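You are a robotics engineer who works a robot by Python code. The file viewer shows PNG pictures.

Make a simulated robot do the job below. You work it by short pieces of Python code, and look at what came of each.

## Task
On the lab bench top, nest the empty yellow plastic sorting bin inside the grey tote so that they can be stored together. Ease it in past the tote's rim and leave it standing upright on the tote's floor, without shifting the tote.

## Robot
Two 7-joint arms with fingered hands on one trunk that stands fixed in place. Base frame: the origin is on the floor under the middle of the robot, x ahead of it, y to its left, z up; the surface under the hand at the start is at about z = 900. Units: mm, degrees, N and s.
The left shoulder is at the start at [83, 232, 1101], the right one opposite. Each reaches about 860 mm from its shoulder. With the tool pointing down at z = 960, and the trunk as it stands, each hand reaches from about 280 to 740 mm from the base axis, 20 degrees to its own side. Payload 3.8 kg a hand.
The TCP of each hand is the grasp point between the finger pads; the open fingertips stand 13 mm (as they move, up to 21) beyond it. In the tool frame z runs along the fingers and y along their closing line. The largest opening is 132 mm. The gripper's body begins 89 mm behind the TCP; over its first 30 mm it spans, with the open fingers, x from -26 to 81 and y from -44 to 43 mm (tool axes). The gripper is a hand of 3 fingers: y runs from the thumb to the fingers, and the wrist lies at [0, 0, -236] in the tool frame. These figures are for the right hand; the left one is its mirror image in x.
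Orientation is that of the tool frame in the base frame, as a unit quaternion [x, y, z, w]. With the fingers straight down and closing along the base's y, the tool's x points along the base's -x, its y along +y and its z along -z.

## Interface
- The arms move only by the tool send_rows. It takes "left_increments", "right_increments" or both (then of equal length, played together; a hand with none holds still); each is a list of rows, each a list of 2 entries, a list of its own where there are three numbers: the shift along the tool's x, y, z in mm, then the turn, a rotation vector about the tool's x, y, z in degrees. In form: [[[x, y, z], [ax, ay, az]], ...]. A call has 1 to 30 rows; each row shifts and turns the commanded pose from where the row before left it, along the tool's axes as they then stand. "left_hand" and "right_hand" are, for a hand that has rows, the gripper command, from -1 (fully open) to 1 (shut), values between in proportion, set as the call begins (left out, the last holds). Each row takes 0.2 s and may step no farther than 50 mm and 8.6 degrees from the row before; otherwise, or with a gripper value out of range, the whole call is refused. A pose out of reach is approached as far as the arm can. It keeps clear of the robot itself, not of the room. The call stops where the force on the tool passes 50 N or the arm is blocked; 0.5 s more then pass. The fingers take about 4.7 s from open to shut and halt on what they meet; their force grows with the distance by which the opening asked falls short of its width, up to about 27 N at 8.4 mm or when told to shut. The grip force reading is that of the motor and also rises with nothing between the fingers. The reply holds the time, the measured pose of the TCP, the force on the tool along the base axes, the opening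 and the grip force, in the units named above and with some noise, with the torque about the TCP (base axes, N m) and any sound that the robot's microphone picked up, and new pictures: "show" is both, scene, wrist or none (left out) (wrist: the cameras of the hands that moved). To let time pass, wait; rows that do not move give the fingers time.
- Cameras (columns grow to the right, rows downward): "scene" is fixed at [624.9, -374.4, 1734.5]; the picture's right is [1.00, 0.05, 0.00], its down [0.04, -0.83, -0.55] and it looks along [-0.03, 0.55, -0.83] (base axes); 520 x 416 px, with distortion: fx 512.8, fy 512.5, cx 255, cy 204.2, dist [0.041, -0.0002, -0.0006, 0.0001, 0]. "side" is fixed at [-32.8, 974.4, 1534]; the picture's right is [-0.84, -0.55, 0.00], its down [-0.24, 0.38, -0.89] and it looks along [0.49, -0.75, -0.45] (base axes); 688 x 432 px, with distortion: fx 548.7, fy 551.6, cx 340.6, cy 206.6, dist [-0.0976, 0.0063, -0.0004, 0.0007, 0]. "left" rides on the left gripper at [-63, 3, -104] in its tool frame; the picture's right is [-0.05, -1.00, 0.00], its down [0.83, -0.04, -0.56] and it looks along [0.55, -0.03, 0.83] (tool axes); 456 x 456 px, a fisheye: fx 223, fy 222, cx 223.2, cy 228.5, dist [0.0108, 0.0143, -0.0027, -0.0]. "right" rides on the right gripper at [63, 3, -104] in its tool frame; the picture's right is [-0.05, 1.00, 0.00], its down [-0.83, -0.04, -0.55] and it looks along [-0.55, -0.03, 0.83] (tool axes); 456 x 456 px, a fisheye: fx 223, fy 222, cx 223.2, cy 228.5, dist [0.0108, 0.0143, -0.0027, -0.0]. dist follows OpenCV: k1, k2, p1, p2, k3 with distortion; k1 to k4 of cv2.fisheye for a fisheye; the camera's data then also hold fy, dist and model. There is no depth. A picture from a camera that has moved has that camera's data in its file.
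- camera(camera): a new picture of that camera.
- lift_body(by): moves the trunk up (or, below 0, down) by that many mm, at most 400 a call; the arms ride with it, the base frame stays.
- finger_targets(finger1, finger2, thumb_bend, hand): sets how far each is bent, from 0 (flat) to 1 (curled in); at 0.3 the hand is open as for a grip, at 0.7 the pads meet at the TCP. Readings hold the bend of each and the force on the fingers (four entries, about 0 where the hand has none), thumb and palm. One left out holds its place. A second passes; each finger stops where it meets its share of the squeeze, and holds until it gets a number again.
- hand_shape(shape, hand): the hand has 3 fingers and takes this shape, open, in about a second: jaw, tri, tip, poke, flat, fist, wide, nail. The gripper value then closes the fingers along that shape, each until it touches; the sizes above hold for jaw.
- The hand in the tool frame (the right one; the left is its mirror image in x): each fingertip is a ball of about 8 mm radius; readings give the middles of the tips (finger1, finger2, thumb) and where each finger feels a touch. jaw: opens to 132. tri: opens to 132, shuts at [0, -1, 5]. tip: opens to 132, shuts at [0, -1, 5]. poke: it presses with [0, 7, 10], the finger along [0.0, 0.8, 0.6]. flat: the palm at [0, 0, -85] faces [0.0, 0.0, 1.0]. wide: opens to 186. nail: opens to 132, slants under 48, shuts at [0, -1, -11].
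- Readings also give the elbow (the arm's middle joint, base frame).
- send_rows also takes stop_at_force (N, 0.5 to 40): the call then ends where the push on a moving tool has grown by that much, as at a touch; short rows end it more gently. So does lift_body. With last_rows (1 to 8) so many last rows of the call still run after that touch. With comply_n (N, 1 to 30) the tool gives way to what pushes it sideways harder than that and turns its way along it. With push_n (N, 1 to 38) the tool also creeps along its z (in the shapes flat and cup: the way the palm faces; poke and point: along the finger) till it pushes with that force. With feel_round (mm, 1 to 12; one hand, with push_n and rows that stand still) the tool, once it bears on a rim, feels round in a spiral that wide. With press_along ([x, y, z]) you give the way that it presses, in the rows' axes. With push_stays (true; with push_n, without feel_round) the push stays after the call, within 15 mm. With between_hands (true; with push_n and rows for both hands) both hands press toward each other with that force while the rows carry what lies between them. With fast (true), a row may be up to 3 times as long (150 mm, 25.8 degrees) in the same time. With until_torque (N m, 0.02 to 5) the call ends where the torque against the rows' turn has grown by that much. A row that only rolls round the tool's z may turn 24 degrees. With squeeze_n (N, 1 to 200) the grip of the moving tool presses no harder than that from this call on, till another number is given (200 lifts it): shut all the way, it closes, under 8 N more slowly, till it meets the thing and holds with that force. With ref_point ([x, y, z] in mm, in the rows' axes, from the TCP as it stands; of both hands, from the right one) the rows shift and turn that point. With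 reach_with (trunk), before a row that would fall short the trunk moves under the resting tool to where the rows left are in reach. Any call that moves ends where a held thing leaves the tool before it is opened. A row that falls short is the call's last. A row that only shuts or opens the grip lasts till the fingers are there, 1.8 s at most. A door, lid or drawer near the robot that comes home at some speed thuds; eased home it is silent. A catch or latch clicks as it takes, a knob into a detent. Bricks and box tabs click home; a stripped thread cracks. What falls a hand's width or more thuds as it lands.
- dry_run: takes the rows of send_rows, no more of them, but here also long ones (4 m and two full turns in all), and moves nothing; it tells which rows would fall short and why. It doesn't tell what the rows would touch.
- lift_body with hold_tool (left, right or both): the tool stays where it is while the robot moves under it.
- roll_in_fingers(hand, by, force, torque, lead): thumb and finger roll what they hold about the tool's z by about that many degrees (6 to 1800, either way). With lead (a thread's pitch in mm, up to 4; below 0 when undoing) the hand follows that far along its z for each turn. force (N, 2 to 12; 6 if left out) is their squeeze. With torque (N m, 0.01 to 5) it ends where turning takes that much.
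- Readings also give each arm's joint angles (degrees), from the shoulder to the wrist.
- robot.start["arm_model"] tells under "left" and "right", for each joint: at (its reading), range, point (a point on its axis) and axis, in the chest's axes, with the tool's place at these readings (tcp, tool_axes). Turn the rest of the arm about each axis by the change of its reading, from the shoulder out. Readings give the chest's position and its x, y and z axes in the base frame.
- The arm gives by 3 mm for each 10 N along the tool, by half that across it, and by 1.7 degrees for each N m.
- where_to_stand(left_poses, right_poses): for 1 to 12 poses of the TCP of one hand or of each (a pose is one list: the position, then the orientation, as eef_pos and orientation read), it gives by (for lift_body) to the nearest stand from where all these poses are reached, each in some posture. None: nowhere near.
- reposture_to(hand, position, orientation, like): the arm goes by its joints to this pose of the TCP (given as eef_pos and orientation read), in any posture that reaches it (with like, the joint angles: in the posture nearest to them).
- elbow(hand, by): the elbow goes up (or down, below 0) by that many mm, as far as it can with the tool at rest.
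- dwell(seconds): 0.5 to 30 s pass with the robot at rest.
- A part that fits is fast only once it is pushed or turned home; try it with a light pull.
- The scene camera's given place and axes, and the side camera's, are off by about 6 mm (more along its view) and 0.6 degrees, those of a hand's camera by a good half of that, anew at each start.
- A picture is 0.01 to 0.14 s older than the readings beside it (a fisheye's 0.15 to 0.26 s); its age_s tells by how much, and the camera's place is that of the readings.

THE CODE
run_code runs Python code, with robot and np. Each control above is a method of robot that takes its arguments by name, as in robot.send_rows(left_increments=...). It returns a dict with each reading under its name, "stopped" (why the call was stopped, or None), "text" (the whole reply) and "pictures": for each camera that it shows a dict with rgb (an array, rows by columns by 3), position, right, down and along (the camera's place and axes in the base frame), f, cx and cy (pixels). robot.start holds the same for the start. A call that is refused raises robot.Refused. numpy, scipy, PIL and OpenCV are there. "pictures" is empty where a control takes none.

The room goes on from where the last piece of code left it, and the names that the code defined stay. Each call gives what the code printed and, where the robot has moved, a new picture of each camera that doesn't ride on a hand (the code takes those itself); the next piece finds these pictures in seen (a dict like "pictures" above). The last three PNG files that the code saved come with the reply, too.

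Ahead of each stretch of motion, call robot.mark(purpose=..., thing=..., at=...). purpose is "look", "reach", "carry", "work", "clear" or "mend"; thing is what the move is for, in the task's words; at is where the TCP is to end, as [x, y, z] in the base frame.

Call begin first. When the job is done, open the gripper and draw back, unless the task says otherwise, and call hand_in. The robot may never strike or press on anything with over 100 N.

Request:
begin()

```text
The code runs in /workdir/runs/start0.
clock: 0.0
left_eef_pos: [371.5, 233.1, 1163.5]
left_orientation: [0.0, 1.0, -0.001, 0.001]
left_ft_force: [-0.5, 0.1, -0.3]
left_moment: [0.0, -0.03, -0.01]
left_finger_gap: 131.7
left_gripper_force: 0.1
left_shape: jaw
left_bend: [0.3, 0.3, 0.3]
left_finger forces: [0.0, 0.1, 0.0, 0.0, 0.0, 0.0]
left_fingertips: [[-11.2, 73.9, 4.9], [11.8, 73.6, 5.3], [-0.3, -75.0, 3.8]]
left_joint angles: [145.2, 83.4, -70.4, 107.1, -50.1, 115.2, -23.5]
left_elbow: [249.0, 463.8, 1257.6]
right_eef_pos: [458.9, -143.7, 1092.0]
right_orientation: [0.0, 1.0, 0.0, 0.0]
right_ft_force: [-0.3, 0.5, -0.1]
right_moment: [0.0, -0.01, 0.0]
right_finger_gap: 131.9
right_gripper_force: 0.0
right_shape: jaw
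right_bend: [0.3, 0.3, 0.3]
right_finger forces: [0.0, 0.0, 0.0, 0.1, 0.2, 0.0]
right_fingertips: [[12.6, 74.2, 4.6], [-12.7, 74.2, 4.9], [-0.1, -74.9, 4.3]]
right_joint angles: [123.3, 61.5, -54.1, 98.3, 111.2, -115.2, -17.8]
right_elbow: [349.6, -387.0, 1192.1]
trunk travel left (down, up): [-383.0, 98.0]
chest position: [38.6, -0.6, 1082.8]
chest axes: [[0.8997, 0.0, -0.4365], [0.0, 1.0, 0.0], [0.4365, 0.0, 0.8997]]
at 0 s; pictures: scene, side
```

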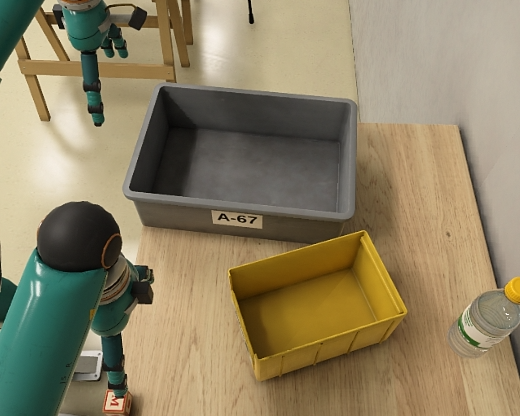

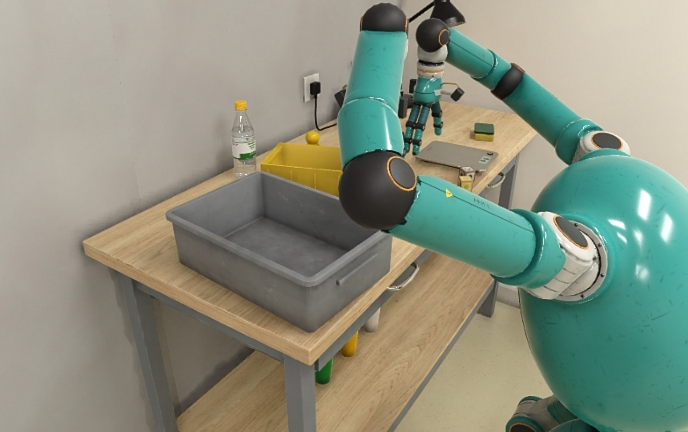

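```python
from PIL import Image
import cv2, json
print(robot.start.keys())
print(robot.start['arm_model'])
P={}
for c in ['scene','side','left','right']:
    r=robot.camera(camera=c)
    P[c]=r['pictures'][c]
    print(c,{k:v for k,v in P[c].items() if k!='rgb'})
def save(im,name,s=2,box=None):
    if box: im=im[box[1]:box[3],box[0]:box[2]]
    Image.fromarray(im).resize((im.shape[1]*s,im.shape[0]*s),Image.BICUBIC).save(name)
save(P['scene']['rgb'],'scene.png',3)
save(P['left']['rgb'],'left.png',2)
save(P['right']['rgb'],'right.png',2)
```

```text
dict_keys(['stopped', 'text', 'clock', 'left_eef_pos', 'left_orientation', 'left_ft_force', 'left_moment', 'left_finger_gap', 'left_gripper_force', 'left_shape', 'left_bend', 'left_finger forces', 'left_fingertips', 'left_joint angles', 'left_elbow', 'right_eef_pos', 'right_orientation', 'right_ft_force', 'right_moment', 'right_finger_gap', 'right_gripper_force', 'right_shape', 'right_bend', 'right_finger forces', 'right_fingertips', 'right_joint angles', 'right_elbow', 'trunk travel left (down, up)', 'chest position', 'chest axes', 'pictures', 'arm_model'])
{'left': {'at': [145.22, 83.38, -70.35, 107.13, -50.12, 115.16, -23.48], 'range': [[-66.0, 170.0], [-23.0, 147.0], [-147.0, 147.0], [2.0, 144.0], [-164.0, 164.0], [-115.0, 115.0], [-172.0, 172.0]], 'point': [[20.0, 173.9, 0.0], [31.6, 231.9, 35.5], [53.9, 307.0, 92.3], [112.3, 463.5, 246.9], [133.8, 401.0, 321.5], [161.7, 233.1, 431.0], [185.7, 233.0, 381.5]], 'axis': [[0.0, -0.9553, -0.2955], [-0.8213, -0.1686, 0.545], [-0.2303, -0.7761, -0.5871], [0.949, -0.0455, -0.312], [-0.1381, 0.8296, -0.541], [0.826, 0.3978, 0.3993], [-0.4359, 0.0018, 0.9]], 'slides': [False, False, False, False, False, False, False], 'tcp': [264.8, 232.7, 218.3], 'tool_axes': [[-0.9, 0.0006, -0.4359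], [0.0013, 1.0, -0.0014], [0.4359, -0.0018, -0.9]]}, 'right': {'at': [123.27, 61.52, -54.1, 98.29, 111.22, -115.17, -17.78], 'range': [[-66.0, 170.0], [-23.0, 147.0], [-147.0, 147.0], [2.0, 144.0], [-164.0, 164.0], [-115.0, 115.0], [-172.0, 172.0]], 'point': [[20.0, -173.9, 0.0], [37.1, -233.6, 30.2], [94.9, -286.9, 86.4], [234.4, -388.0, 235.2], [258.6, -318.8, 302.7], [271.4, -144.4, 404.7], [295.4, -144.4, 355.2]], 'axis': [[0.0, -0.9553, 0.2955], [0.5487, -0.2471, -0.7987], [0.5981, -0.5516, 0.5814], [-0.787, -0.2671, 0.5561], [0.0636, 0.8615, 0.5038], [0.8569, -0.3059, 0.4149], [0.436, 0.0005, -0.9]], 'slides': [False, False, False, False, False, False, False], 'tcp': [374.5, -144.3, 192.0], 'tool_axes': [[-0.9, 0.0007, -0.436], [0.0004, 1.0, 0.0007], [0.436, 0.0005, -0.9]]}}
scene {'position': array([ 624.9, -374.4, 1734.5]), 'right': array([0.999 , 0.0452, 0.    ]), 'down': array([ 0.0377, -0.8323, -0.553 ]), 'along': array([-0.025 ,  0.5524, -0.8332]), 'f': 512.8, 'cx': 255.0, 'cy': 204.2, 'fy': 512.5, 'dist': array([ 0.041 , -0.0002, -0.0006,  0.0001,  0.    ]), 'model': 'radial', 'age_s': 0.02}
side {'position': array([ -32.8,  974.4, 1534. ]), 'right': array([-0.8384, -0.545 ,  0.    ]), 'down': array([-0.2449,  0.3767, -0.8934]), 'along': array([ 0.4869, -0.749 , -0.4493]), 'f': 548.7, 'cx': 340.6, 'cy': 206.6, 'fy': 551.6, 'dist': array([-0.0976,  0.0063, -0.0004,  0.0007,  0.    ]), 'model': 'radial', 'age_s': 0.049}
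left {'position': array([ 435.7,  237.1, 1266.9]), 'right': array([ 0.0532, -0.9986,  0.0015]), 'down': array([-0.8298, -0.0434,  0.5563]), 'along': array([-0.5555, -0.0308, -0.831 ]), 'f': 223.0, 'cx': 223.2, 'cy': 228.5, 'fy': 222.0, 'dist': array([ 0.0108,  0.0143, -0.0027, -0.    ]), 'model': 'fisheye', 'age_s': 0.213}
right {'position': array([ 396. , -140.7, 1196.7]), 'right': array([ 5.380e-02,  9.985e-01, -1.000e-04]), 'down': array([ 0.8309, -0.0447,  0.5546]), 'along': array([ 0.5539, -0.0299, -0.8321]), 'f': 223.0, 'cx': 223.2, 'cy': 228.5, 'fy': 222.0, 'dist': array([ 0.0108,  0.0143, -0.0027, -0.    ]), 'model': 'fisheye', 'age_s': 0.239}
at 0 s; pictures: scene.png, left.png, right.png
```

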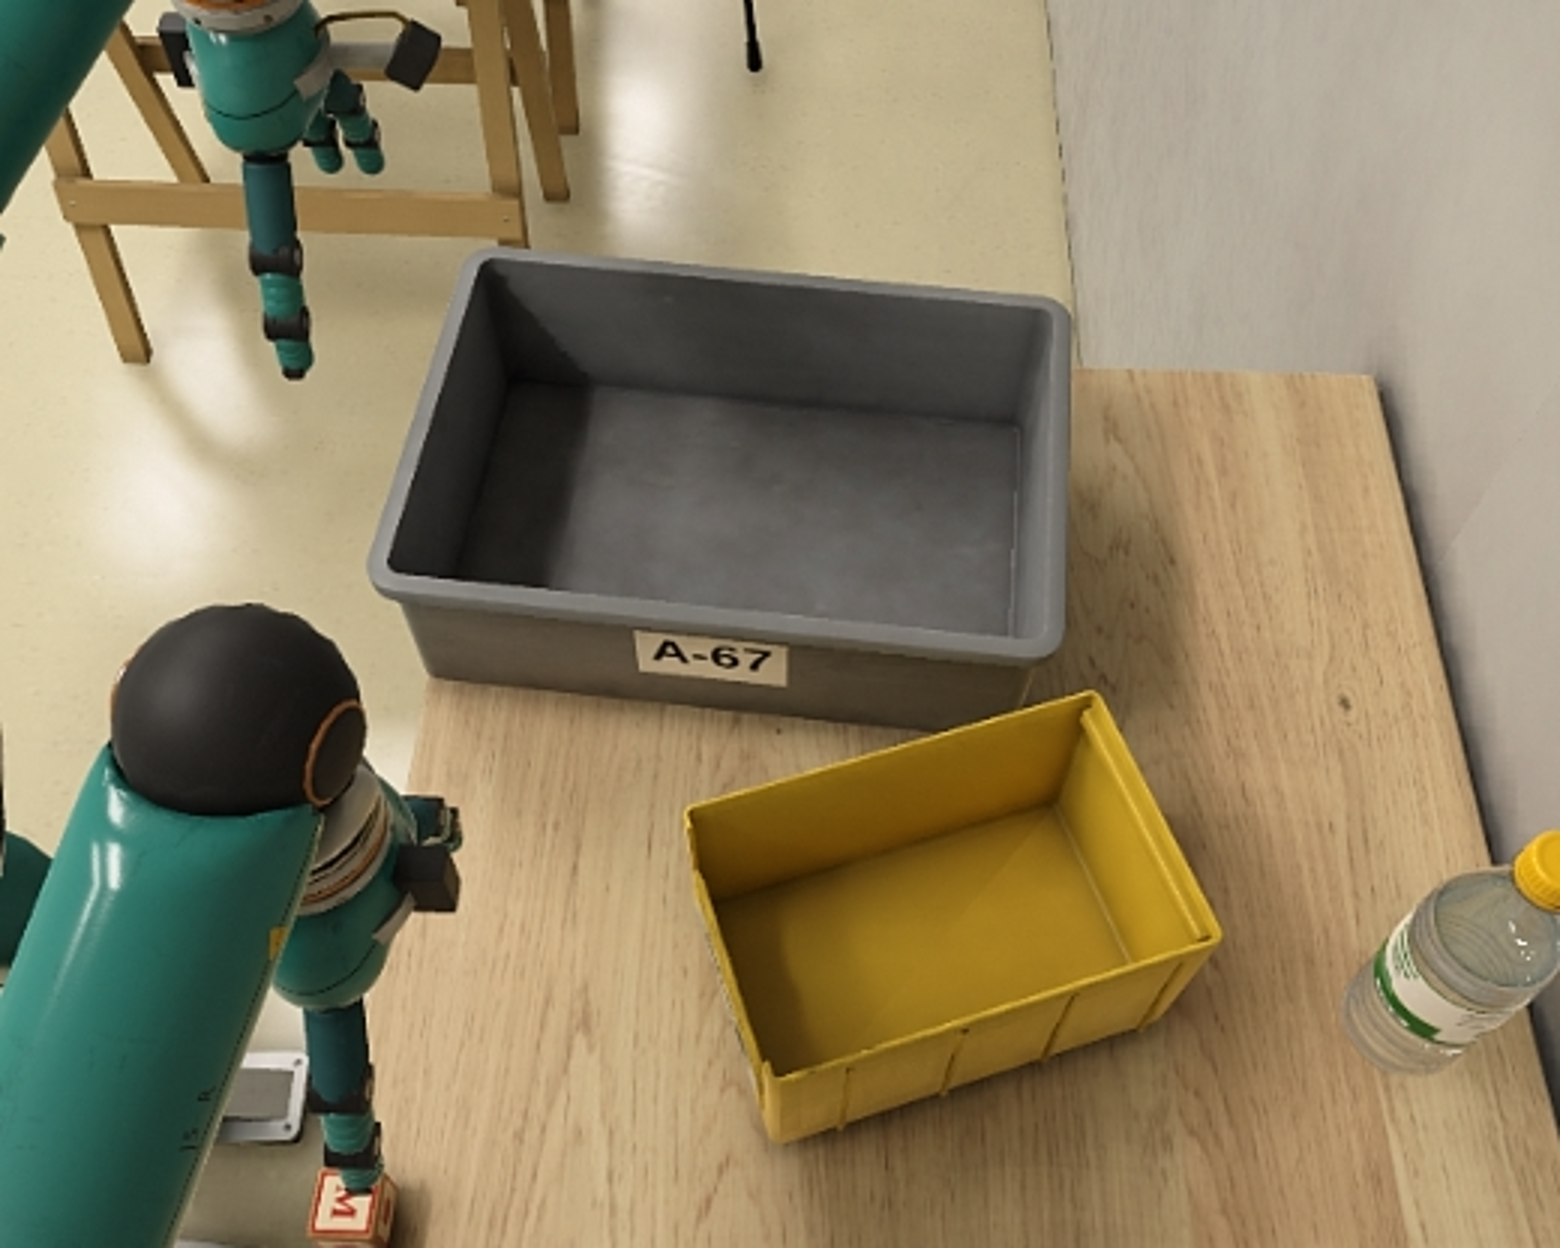

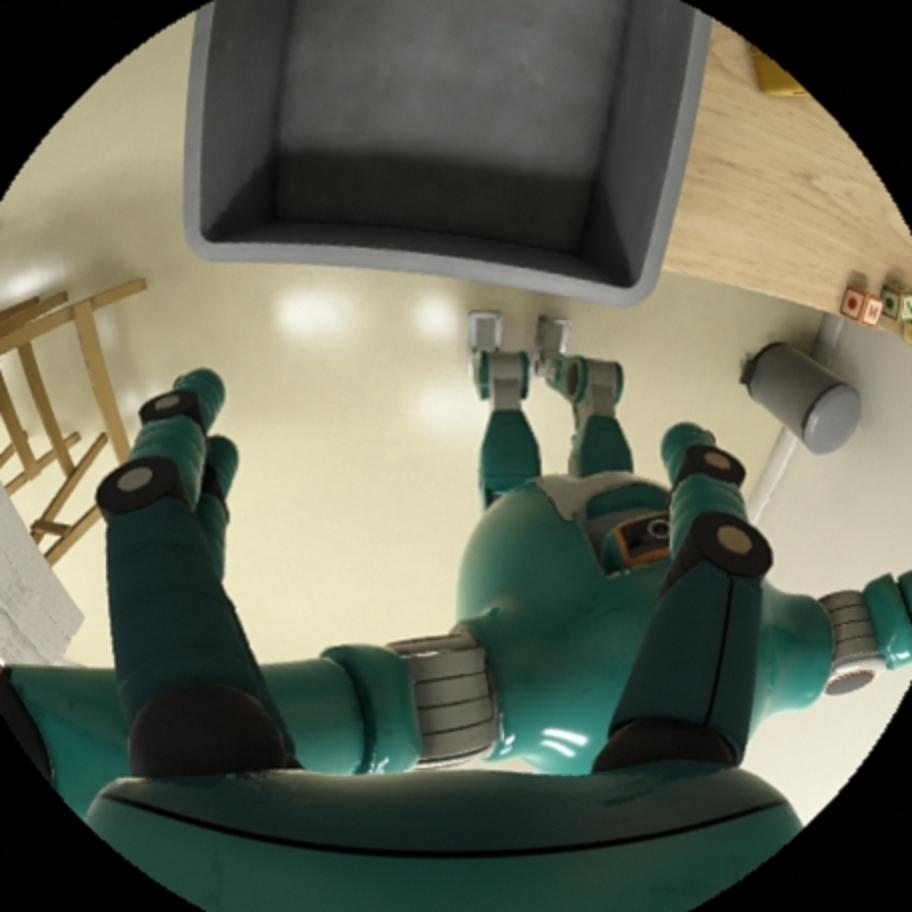

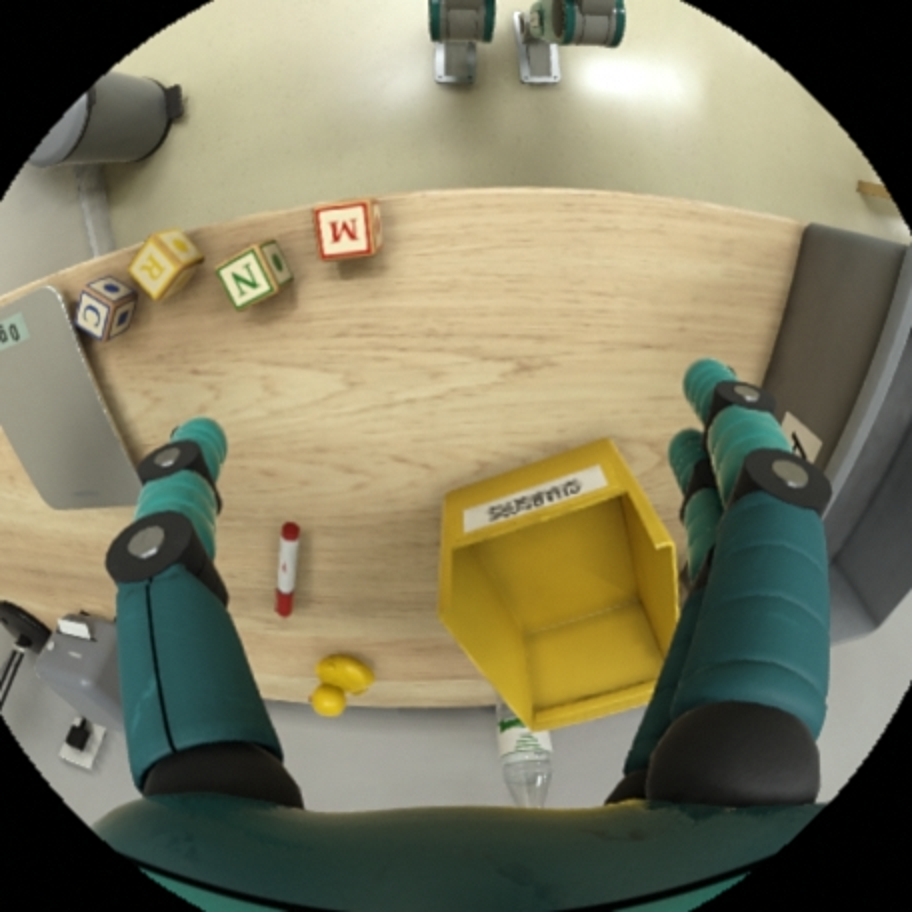

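```python
save(P['side']['rgb'],'side.png',5,(140,90,420,350))
save(P['scene']['rgb'],'scene.png',6,(210,210,430,400))
save(P['right']['rgb'],'right.png',6,(200,200,370,380))
```

```text
at 0 s; pictures: side.png, scene.png, right.png
```

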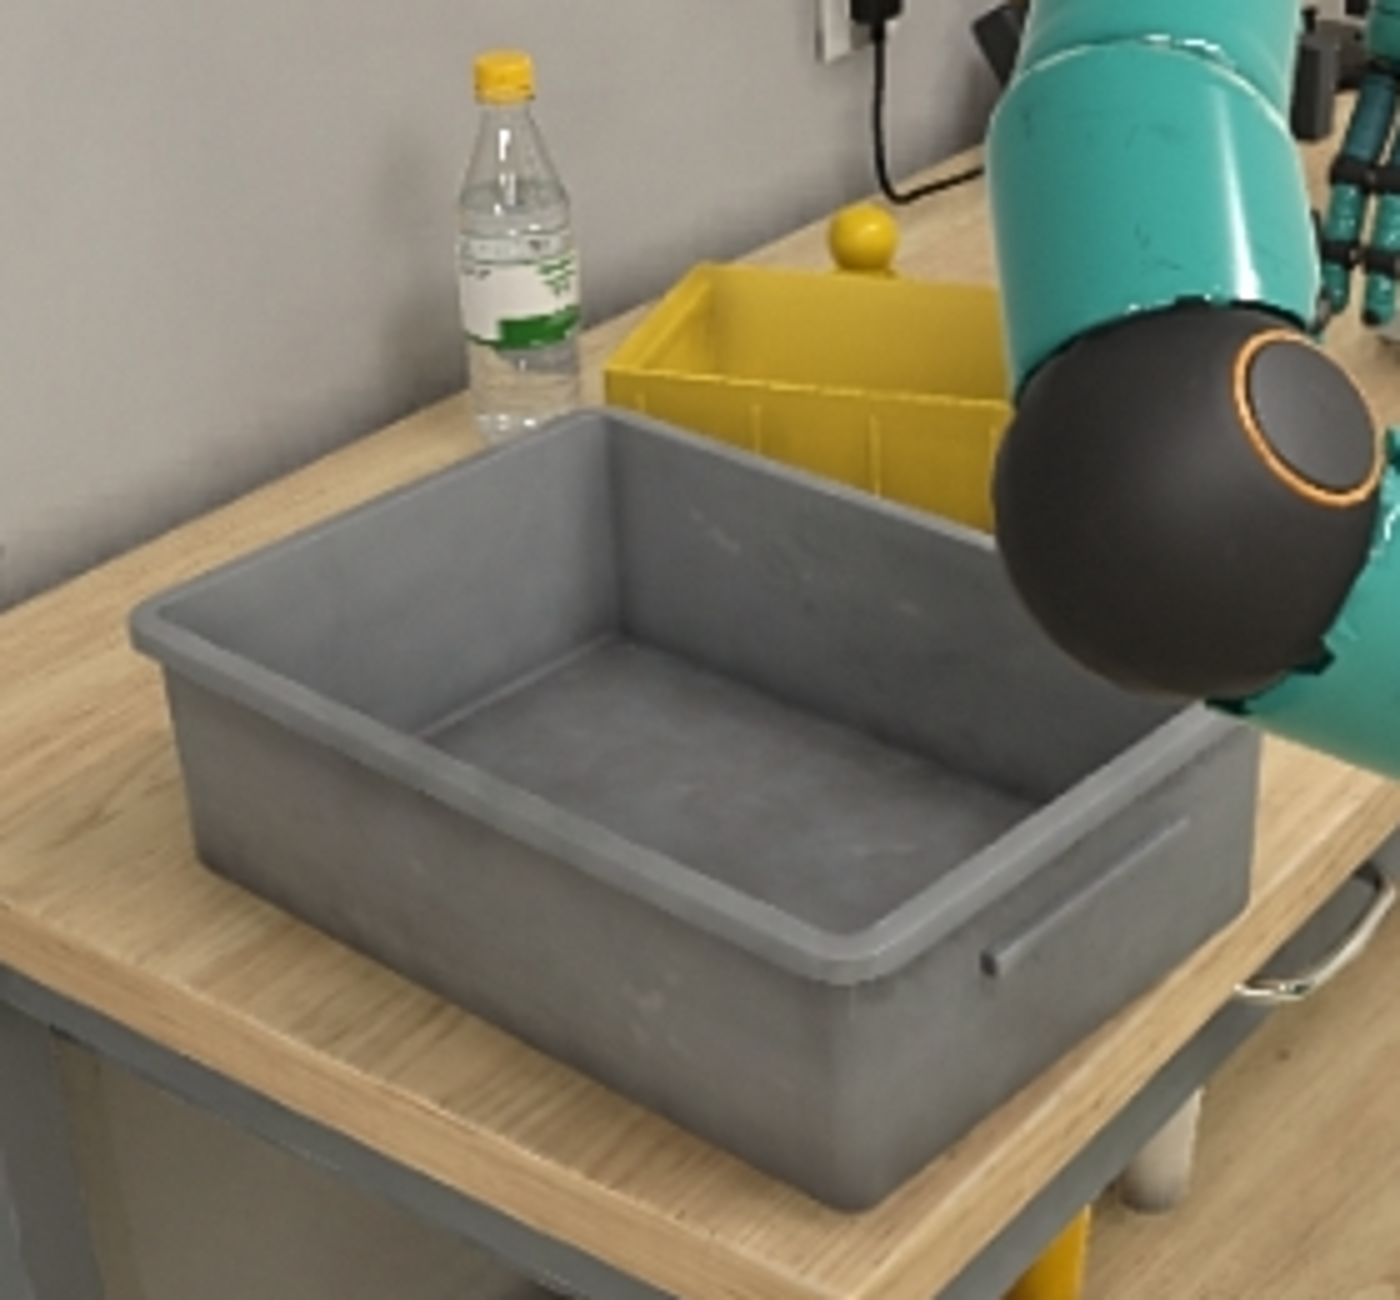

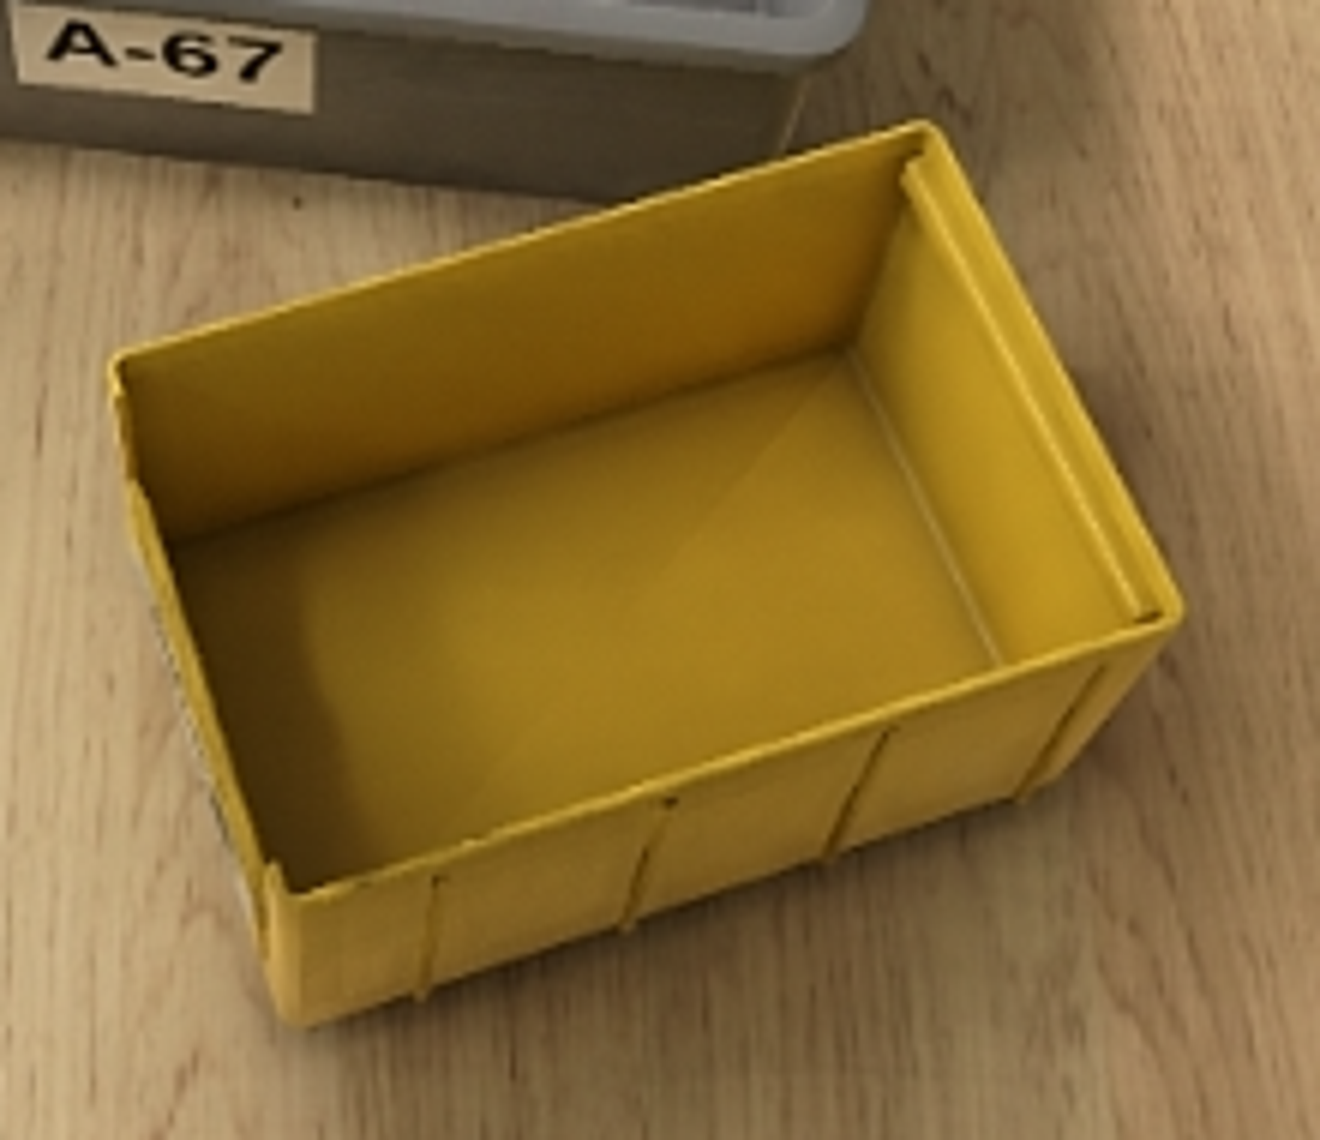

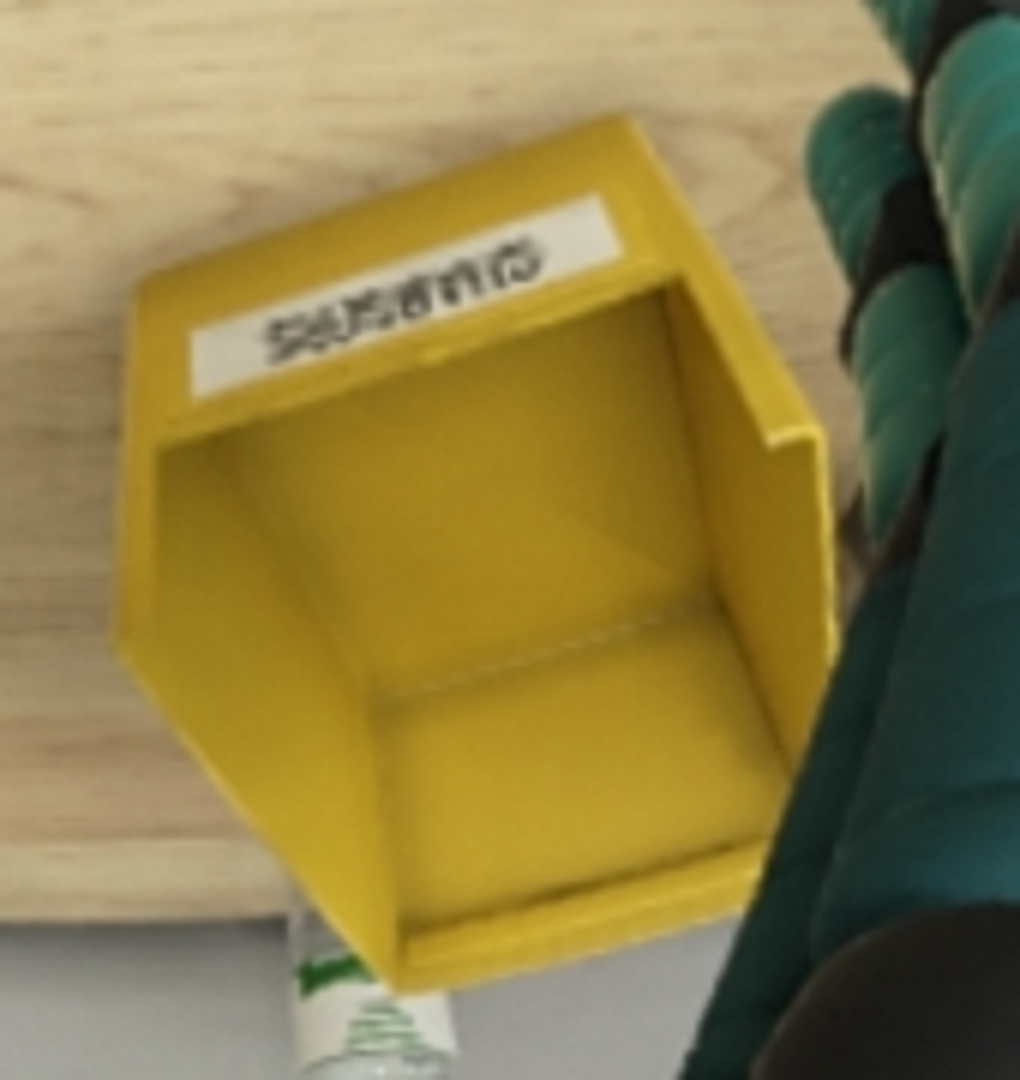

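```python
from scipy.spatial.transform import Rotation as Rot, Slerp
np.set_printoptions(precision=1,suppress=True)
def KK(c): return np.array([[c['f'],0,c['cx']],[0,c['fy'],c['cy']],[0,0,1.]])
def RR(c): return np.array([c['right'],c['down'],c['along']],float)
def ray(c,uv):
    p=np.array([[uv]],float)
    if c['model']=='fisheye': n=cv2.fisheye.undistortPoints(p,KK(c),np.array(c['dist'],float))[0,0]
    else: n=cv2.undistortPoints(p,KK(c),np.array(c['dist'],float))[0,0]
    d=RR(c).T@np.array([n[0],n[1],1]); return np.array(c['position'],float),d/np.linalg.norm(d)
def proj(c,X):
    X=np.atleast_2d(np.array(X,float)); Y=(X-c['position'])@RR(c).T
    if c['model']=='fisheye': return cv2.fisheye.projectPoints(Y[None],np.zeros(3),np.zeros(3),KK(c),np.array(c['dist'],float))[0][0]
    return cv2.projectPoints(Y,np.zeros(3),np.zeros(3),KK(c),np.array(c['dist'],float))[0][:,0]
def onz(c,uv,z):
    o,d=ray(c,uv); return o+d*(z-o[2])/d[2]
def tri(obs):
    A=np.zeros((3,3));b=np.zeros(3);L=[]
    for c,uv in obs:
        o,d=ray(c,uv);M=np.eye(3)-np.outer(d,d);A+=M;b+=M@o;L.append((o,M))
    X=np.linalg.solve(A,b);return X,[round(float(np.linalg.norm(M@(X-o))),1) for o,M in L]
def px(u,v,s,x0=0,y0=0): return ((u+.5)/s-.5+x0,(v+.5)/s-.5+y0)
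sc=lambda u,v:(P['scene'],px(u,v,6,210,210))
s3=lambda u,v:(P['scene'],px(u,v,3))
sd=lambda u,v:(P['side'],px(u,v,5,140,90))
rt=lambda u,v:(P['right'],px(u,v,6,200,200))
r2=lambda u,v:(P['right'],px(u,v,2))
l2=lambda u,v:(P['left'],px(u,v,2))
pts={'bin top front-left':[sc(113,360),rt(820,428)],
'bin top front-right':[sc(288,903),rt(118,648)],
'bin top back-right':[sc(1186,615),rt(398,995),sd(703,264)],
'bin top back-left':[sc(930,120),sd(606,370)],
'bin bot front-right':[sc(290,1028),rt(135,282)],
'bin in bot back-left':[sc(850,348),rt(715,598)],
'tote in top x+ y-':[s3(1046,640),sd(603,417)],
'tote in top x+ y+':[s3(1052,310),sd(155,610)],
'tote in top x- y+':[s3(482,259),sd(848,935),l2(203,240)],
'tote in top x- y-':[s3(387,570),l2(635,290)],
'tote in bot x- y+':[s3(511,378),l2(274,219)],
'tote out bot x- y-':[s3(432,678),sd(1248,915),r2(806,224)],
}
for k,v in pts.items(): print(k,*tri(v))
print('table corner',*tri([s3(1375,375),(P['side'],(83,241))]))
for z in (890,900): print(z,onz(*sd(850,1215),z),onz(*sd(200,862),z),onz(*s3(1020,425),z+3),onz(*s3(511,378),z+3),onz(*sd(620,635),z+3))
```

```text
bin top front-left [ 568.3  -26.2 1033.5] [3.5, 3.5]
bin top front-right [ 619.7 -160.6 1032.6] [3.2, 3.2]
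bin top back-right [ 835.6  -81.1 1033.4] [6.1, 2.3, 7.5]
bin top back-left [ 785.6   54.9 1033.4] [6.9, 6.9]
bin bot front-right [ 620.6 -157.   910.6] [2.6, 2.6]
bin in bot back-left [775.9  42.9 918. ] [2.2, 2.2]
tote in top x+ y- [ 761.5   88.  1027.4] [5.4, 5.4]
tote in top x+ y+ [ 780.5  340.7 1027.8] [8.1, 8.1]
tote in top x- y+ [ 413.8  370.2 1026.9] [9.4, 6.7, 2.9]
tote in top x- y- [ 389.5  122.3 1015.4] [3.4, 3.4]
tote in bot x- y+ [412.6 372.  905.9] [5.2, 5.2]
tote out bot x- y- [395.1 123.1 906.3] [6.2, 5.1, 4.0]
table corner [1031.8  404.8  908.9] [8.3, 8.3]
890 [437.8 353.1 890. ] [814.7 319.4 890. ] [773.3 353.  893. ] [404.6 381.1 893. ] [793.8  58.1 893. ]
900 [430.5 362.8 900. ] [801.5 329.6 900. ] [771.5 344.4 903. ] [407.2 372.1 903. ] [781.   72.4 903. ]
at 0 s; pictures: none, as the robot has not moved
```

```python
st=robot.start
def pose(r,h): return np.array(r[h+'_eef_pos'],float),Rot.from_quat(r[h+'_orientation'])
def tips(r,h):
    p,R=pose(r,h); return p+R.apply(np.array(r[h+'_fingertips']))
def overlay(c,X,s,box=None,lines=(),rad=None):
    im=c['rgb']; box=box or (0,0,im.shape[1],im.shape[0])
    im=im[box[1]:box[3],box[0]:box[2]]
    im=np.array(Image.fromarray(im).resize((im.shape[1]*s,im.shape[0]*s),Image.BICUBIC))
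    f=lambda uv:((uv-np.array(box[:2])+.5)*s-.5)
    for x in X:
        u=f(proj(c,x)[0]); r=3 if rad is None else int(rad*c['f']/np.linalg.norm(x-c['position'])*s)
        cv2.circle(im,tuple(np.round(u).astype(int).tolist()),r,(255,0,0),1,cv2.LINE_AA)
    for a,b in lines:
        u=f(proj(c,np.linspace(a,b,20))); cv2.polylines(im,[np.round(u).astype(np.int32)],False,(255,0,0),1,cv2.LINE_AA)
    return im
T=np.vstack([tips(st,'left'),tips(st,'right')]);print(T)
a=overlay(P['scene'],T,7,(70,30,150,140),rad=8);b=overlay(P['scene'],T,7,(80,306,160,416),rad=8);c=overlay(P['side'],T,7,(385,70,465,180),rad=8)
Image.fromarray(np.hstack([a,b,c])).save('a.png')
Image.fromarray(overlay(P['right'],T[3:],4,(50,150,420,300),rad=8)).save('b.png')
Image.fromarray(overlay(P['left'],T[:3],4,(40,150,410,300),rad=8)).save('c.png')
```

```text
[[ 382.7  307.  1158.5]
 [ 359.7  306.7 1158. ]
 [ 371.8  158.1 1159.9]
 [ 446.3  -69.5 1087.4]
 [ 471.6  -69.5 1087.1]
 [ 459.  -218.6 1087.7]]
at 0 s; pictures: a.png, b.png, c.png
```

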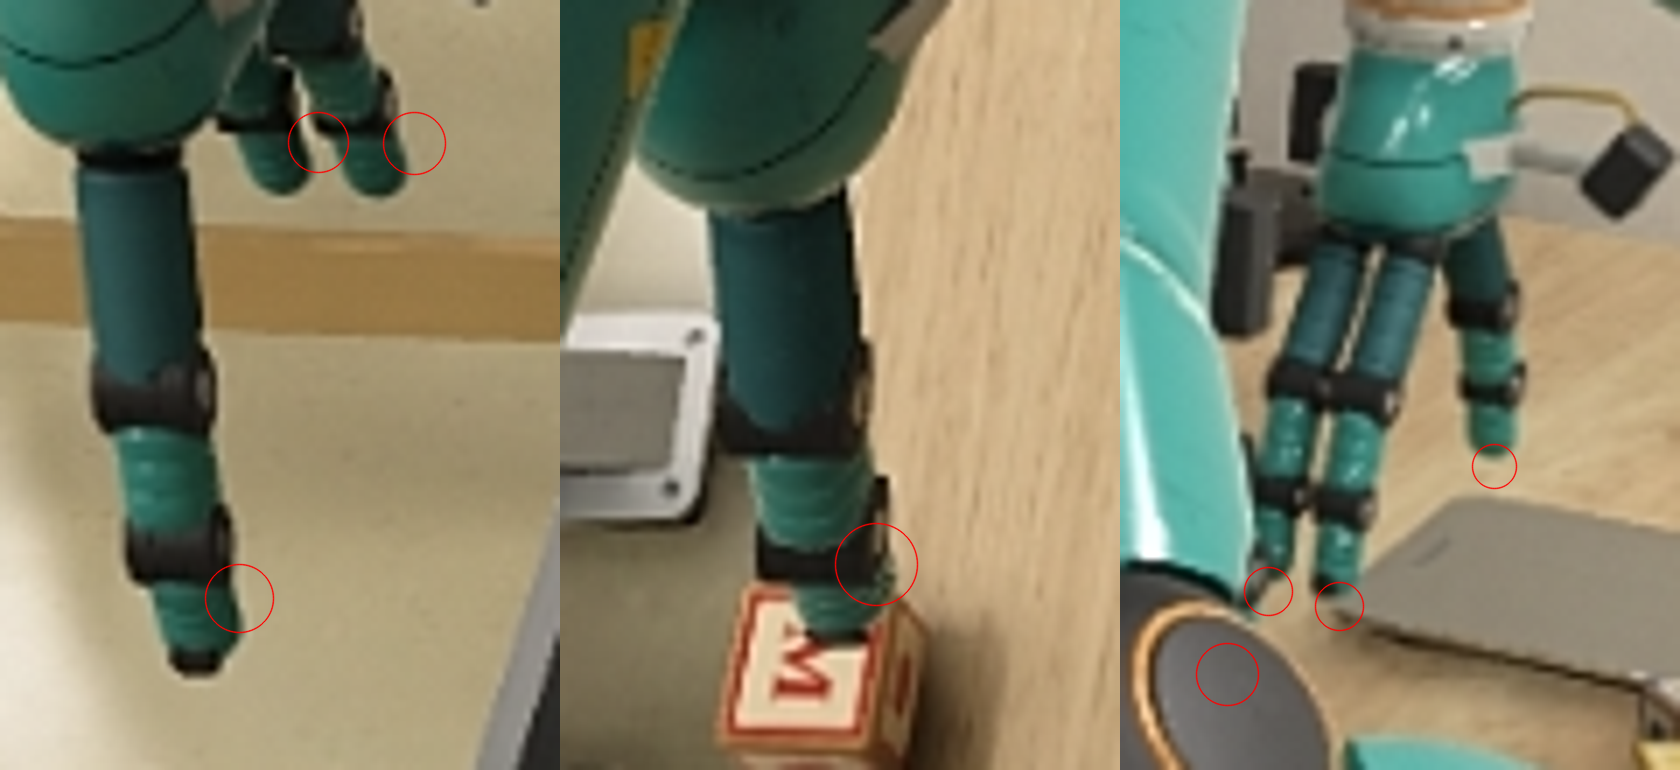

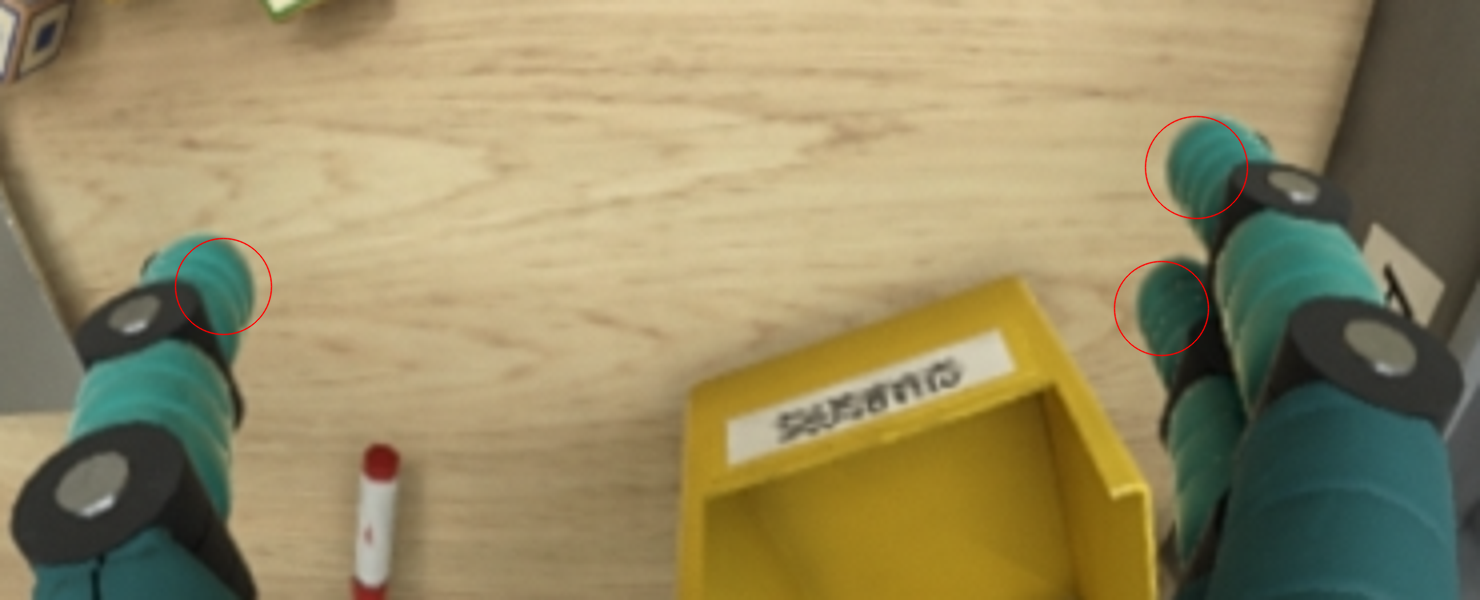

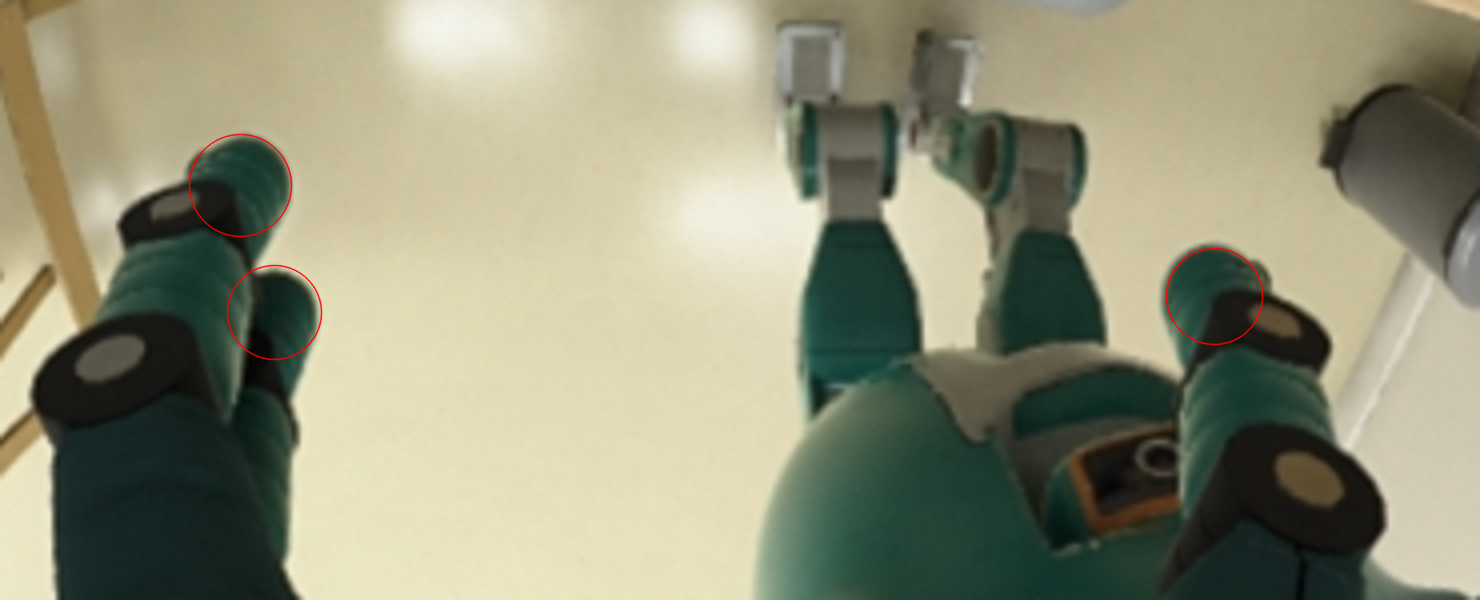

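```python
from scipy.optimize import least_squares
names=['scene','side','left','right']
def corr(c,d):
    R=RR(c); U,_,Vt=np.linalg.svd(R); R=U@Vt
    c2=dict(c); c2['position']=c['position']+R.T@d[:3]
    R2=Rot.from_rotvec(np.radians(d[3:])).as_matrix()@R
    c2['right'],c2['down'],c2['along']=R2; return c2
nm=lambda c:[k for k in names if P[k] is c][0]
known=[('scene',px(376,165,7,70,30),T[0]),('scene',px(278,162,7,70,30),T[1]),('scene',px(199,628,7,70,30),T[2]),('scene',px(840-560,595,7,80,306),T[5]),
('side',px(1338-1120,573,7,385,70),T[3]),('side',px(1268-1120,556,7,385,70),T[4]),('side',px(1492-1120,434,7,385,70),T[5]),
('right',px(1219,168,4,50,150),T[3]),('right',px(1184,305,4,50,150),T[4]),('right',px(204,284,4,50,150),T[5]),
('left',px(240,187,4,40,150),T[0]),('left',px(271,314,4,40,150),T[1]),('left',px(1211,294,4,40,150),T[2])]
def rect(cx,cy,a,L,W,z,sx,sy):
    a=np.radians(a);return np.array([cx+np.cos(a)*sx*L/2-np.sin(a)*sy*W/2,cy+np.sin(a)*sx*L/2+np.cos(a)*sy*W/2,z])
def model(q):
    bx,by,ba,bL,bW,bz,bl,bw,zt,tx,ty,ta,tL,tW,tz,tl,tw=q[:17]
    B=lambda sx,sy:rect(bx,by,ba,bL,bW,bz,sx,sy); Bb=lambda sx,sy:rect(bx,by,ba,bl,bw,zt,sx,sy); Bi=lambda sx,sy:rect(bx,by,ba,bl-6,bw-6,zt+3,sx,sy)
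    Tt=lambda sx,sy:rect(tx,ty,ta,tL,tW,tz,sx,sy); Tb=lambda sx,sy:rect(tx,ty,ta,tl,tw,zt+3,sx,sy); To=lambda sx,sy:rect(tx,ty,ta,tl+5,tw+5,zt,sx,sy)
    return [(B(-1,1),pts['bin top front-left']),(B(-1,-1),pts['bin top front-right']),(B(1,-1),pts['bin top back-right']),(B(1,1),pts['bin top back-left']),
    (Bb(-1,-1),pts['bin bot front-right']),(Bb(-1,1),[rt(630,112)]),(Bi(1,1),pts['bin in bot back-left']),(Bi(1,-1),[rt(378,705)]),
    (Tt(1,-1),pts['tote in top x+ y-']),(Tt(1,1),pts['tote in top x+ y+']),(Tt(-1,1),pts['tote in top x- y+']),(Tt(-1,-1),pts['tote in top x- y-']),
    (Tb(-1,1),pts['tote in bot x- y+']),(Tb(-1,-1),[l2(584,254)]),(Tb(1,1),[s3(1020,425)]),(Tb(1,-1),[sd(620,635)]),(To(-1,-1),pts['tote out bot x- y-']),(To(-1,1),[sd(850,1215)]),(To(1,1),[sd(200,862)]),
    (np.array([q[17],q[18],zt]),[s3(1375,375),(P['side'],(83,241))])]
def res(x):
    C={n:corr(P[n],x[6*i:6*i+6]) for i,n in enumerate(names)};r=[]
    for i,n in enumerate(names):
        k=1 if i<2 else .6
        r+=list(x[6*i:6*i+6]/(k*np.array([5,5,9,.5,.5,.5])))
    for n,uv,X in known: r+=list((proj(C[n],X)[0]-uv)/1.0)
    for X,obs in model(x[24:]):
        for c,uv in obs: r+=list((proj(C[nm(c)],X)[0]-uv)/.8)
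    return np.array(r)
x0=np.r_[np.zeros(24),702,-53,20,231,144,1030,225,138,905,587,230,-5,370,250,1022,360,245,1030,405]
S=least_squares(res,x0,loss='soft_l1');x=S.x
print(np.round(x[:24].reshape(4,6),2).tolist());q=x[24:]
sdv=np.sqrt(np.diag(np.linalg.inv(S.jac.T@S.jac)))[24:]
for n,v,s in zip('bx,by,ba,bL,bW,bz,bl,bw,zt,tx,ty,ta,tL,tW,tz,tl,tw'.split(','),q,sdv): print(n,round(v,1),round(s,1))
print(res(x)[24:])
D={n:x[6*i:6*i+6] for i,n in enumerate(names)}
C={n:corr(P[n],D[n]) for n in names}
def boxlines(cx,cy,a,L,W,z,l,w,z0):
    s=[(-1,-1),(1,-1),(1,1),(-1,1)];t=[rect(cx,cy,a,L,W,z,*k) for k in s];b=[rect(cx,cy,a,l,w,z0,*k) for k in s]
    return [(t[i],t[i-1]) for i in range(4)]+[(b[i],b[i-1]) for i in range(4)]+list(zip(t,b))
binL=boxlines(*q[:9]);toteL=boxlines(*q[9:17],q[8]+3)
Image.fromarray(overlay(C['scene'],[],4,(110,70,430,400),binL+toteL)).save('a.png')
Image.fromarray(overlay(C['right'],[],4,(180,90,456,400),binL+toteL)).save('b.png')
```

```text
[[1.94, -5.09, -1.15, 0.04, -0.41, -0.22], [2.72, 3.02, 0.34, 0.3, 0.08, -0.04], [0.81, 0.39, -0.37, -0.24, 0.14, -0.04], [-0.56, -0.13, 6.38, 0.03, -0.11, 0.09]]
bx 707.6 1.3
by -49.8 0.9
ba 20.2 0.2
bL 229.0 1.4
bW 146.1 1.1
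bz 1026.5 1.3
bl 224.8 1.8
bw 139.5 1.4
zt 904.5 1.6
tx 590.4 1.1
ty 234.8 1.1
ta -4.8 0.2
tL 371.6 1.8
tW 251.6 1.5
tz 1021.6 1.4
tl 362.1 2.1
tw 248.7 1.7
[-0.2 -0.1  0.   0.2  0.2 -0.8  0.5 -0.1 -0.2  0.3 -0.4  0.6  0.1  0.3
  0.3 -1.6 -0.5  1.1 -0.1  0.2 -0.2 -0.2  0.5 -0.1 -0.   0.6 -0.3 -0.4
  0.   0.4  0.4  0.3 -0.1 -0.7  0.   0.1  0.5  0.6  0.2  0.2  0.1  0.4
  0.2 -0.1 -0.1  0.3  0.5 -0.  -0.3  0.2  0.3 -0.3  0.6 -0.1 -0.3 -0.9
 -1.3 -0.7 -1.1 -0.5  0.2  0.2  0.1  0.8  0.8 -0.1  0.1  0.4  0.1  0.3
 -0.5 -0.1  0.5 -0.   1.3  0.6 -0.3 -1.  -1.4 -0.2 -0.2  1.2 -0.2  0.2
 -2.3  0.1  1.3 -4.7 -0.3  0.4  0.4  0.1 -0.9 -0.2  0.  -0.9  0.3 -0.9]
at 0 s; pictures: a.png, b.png
```

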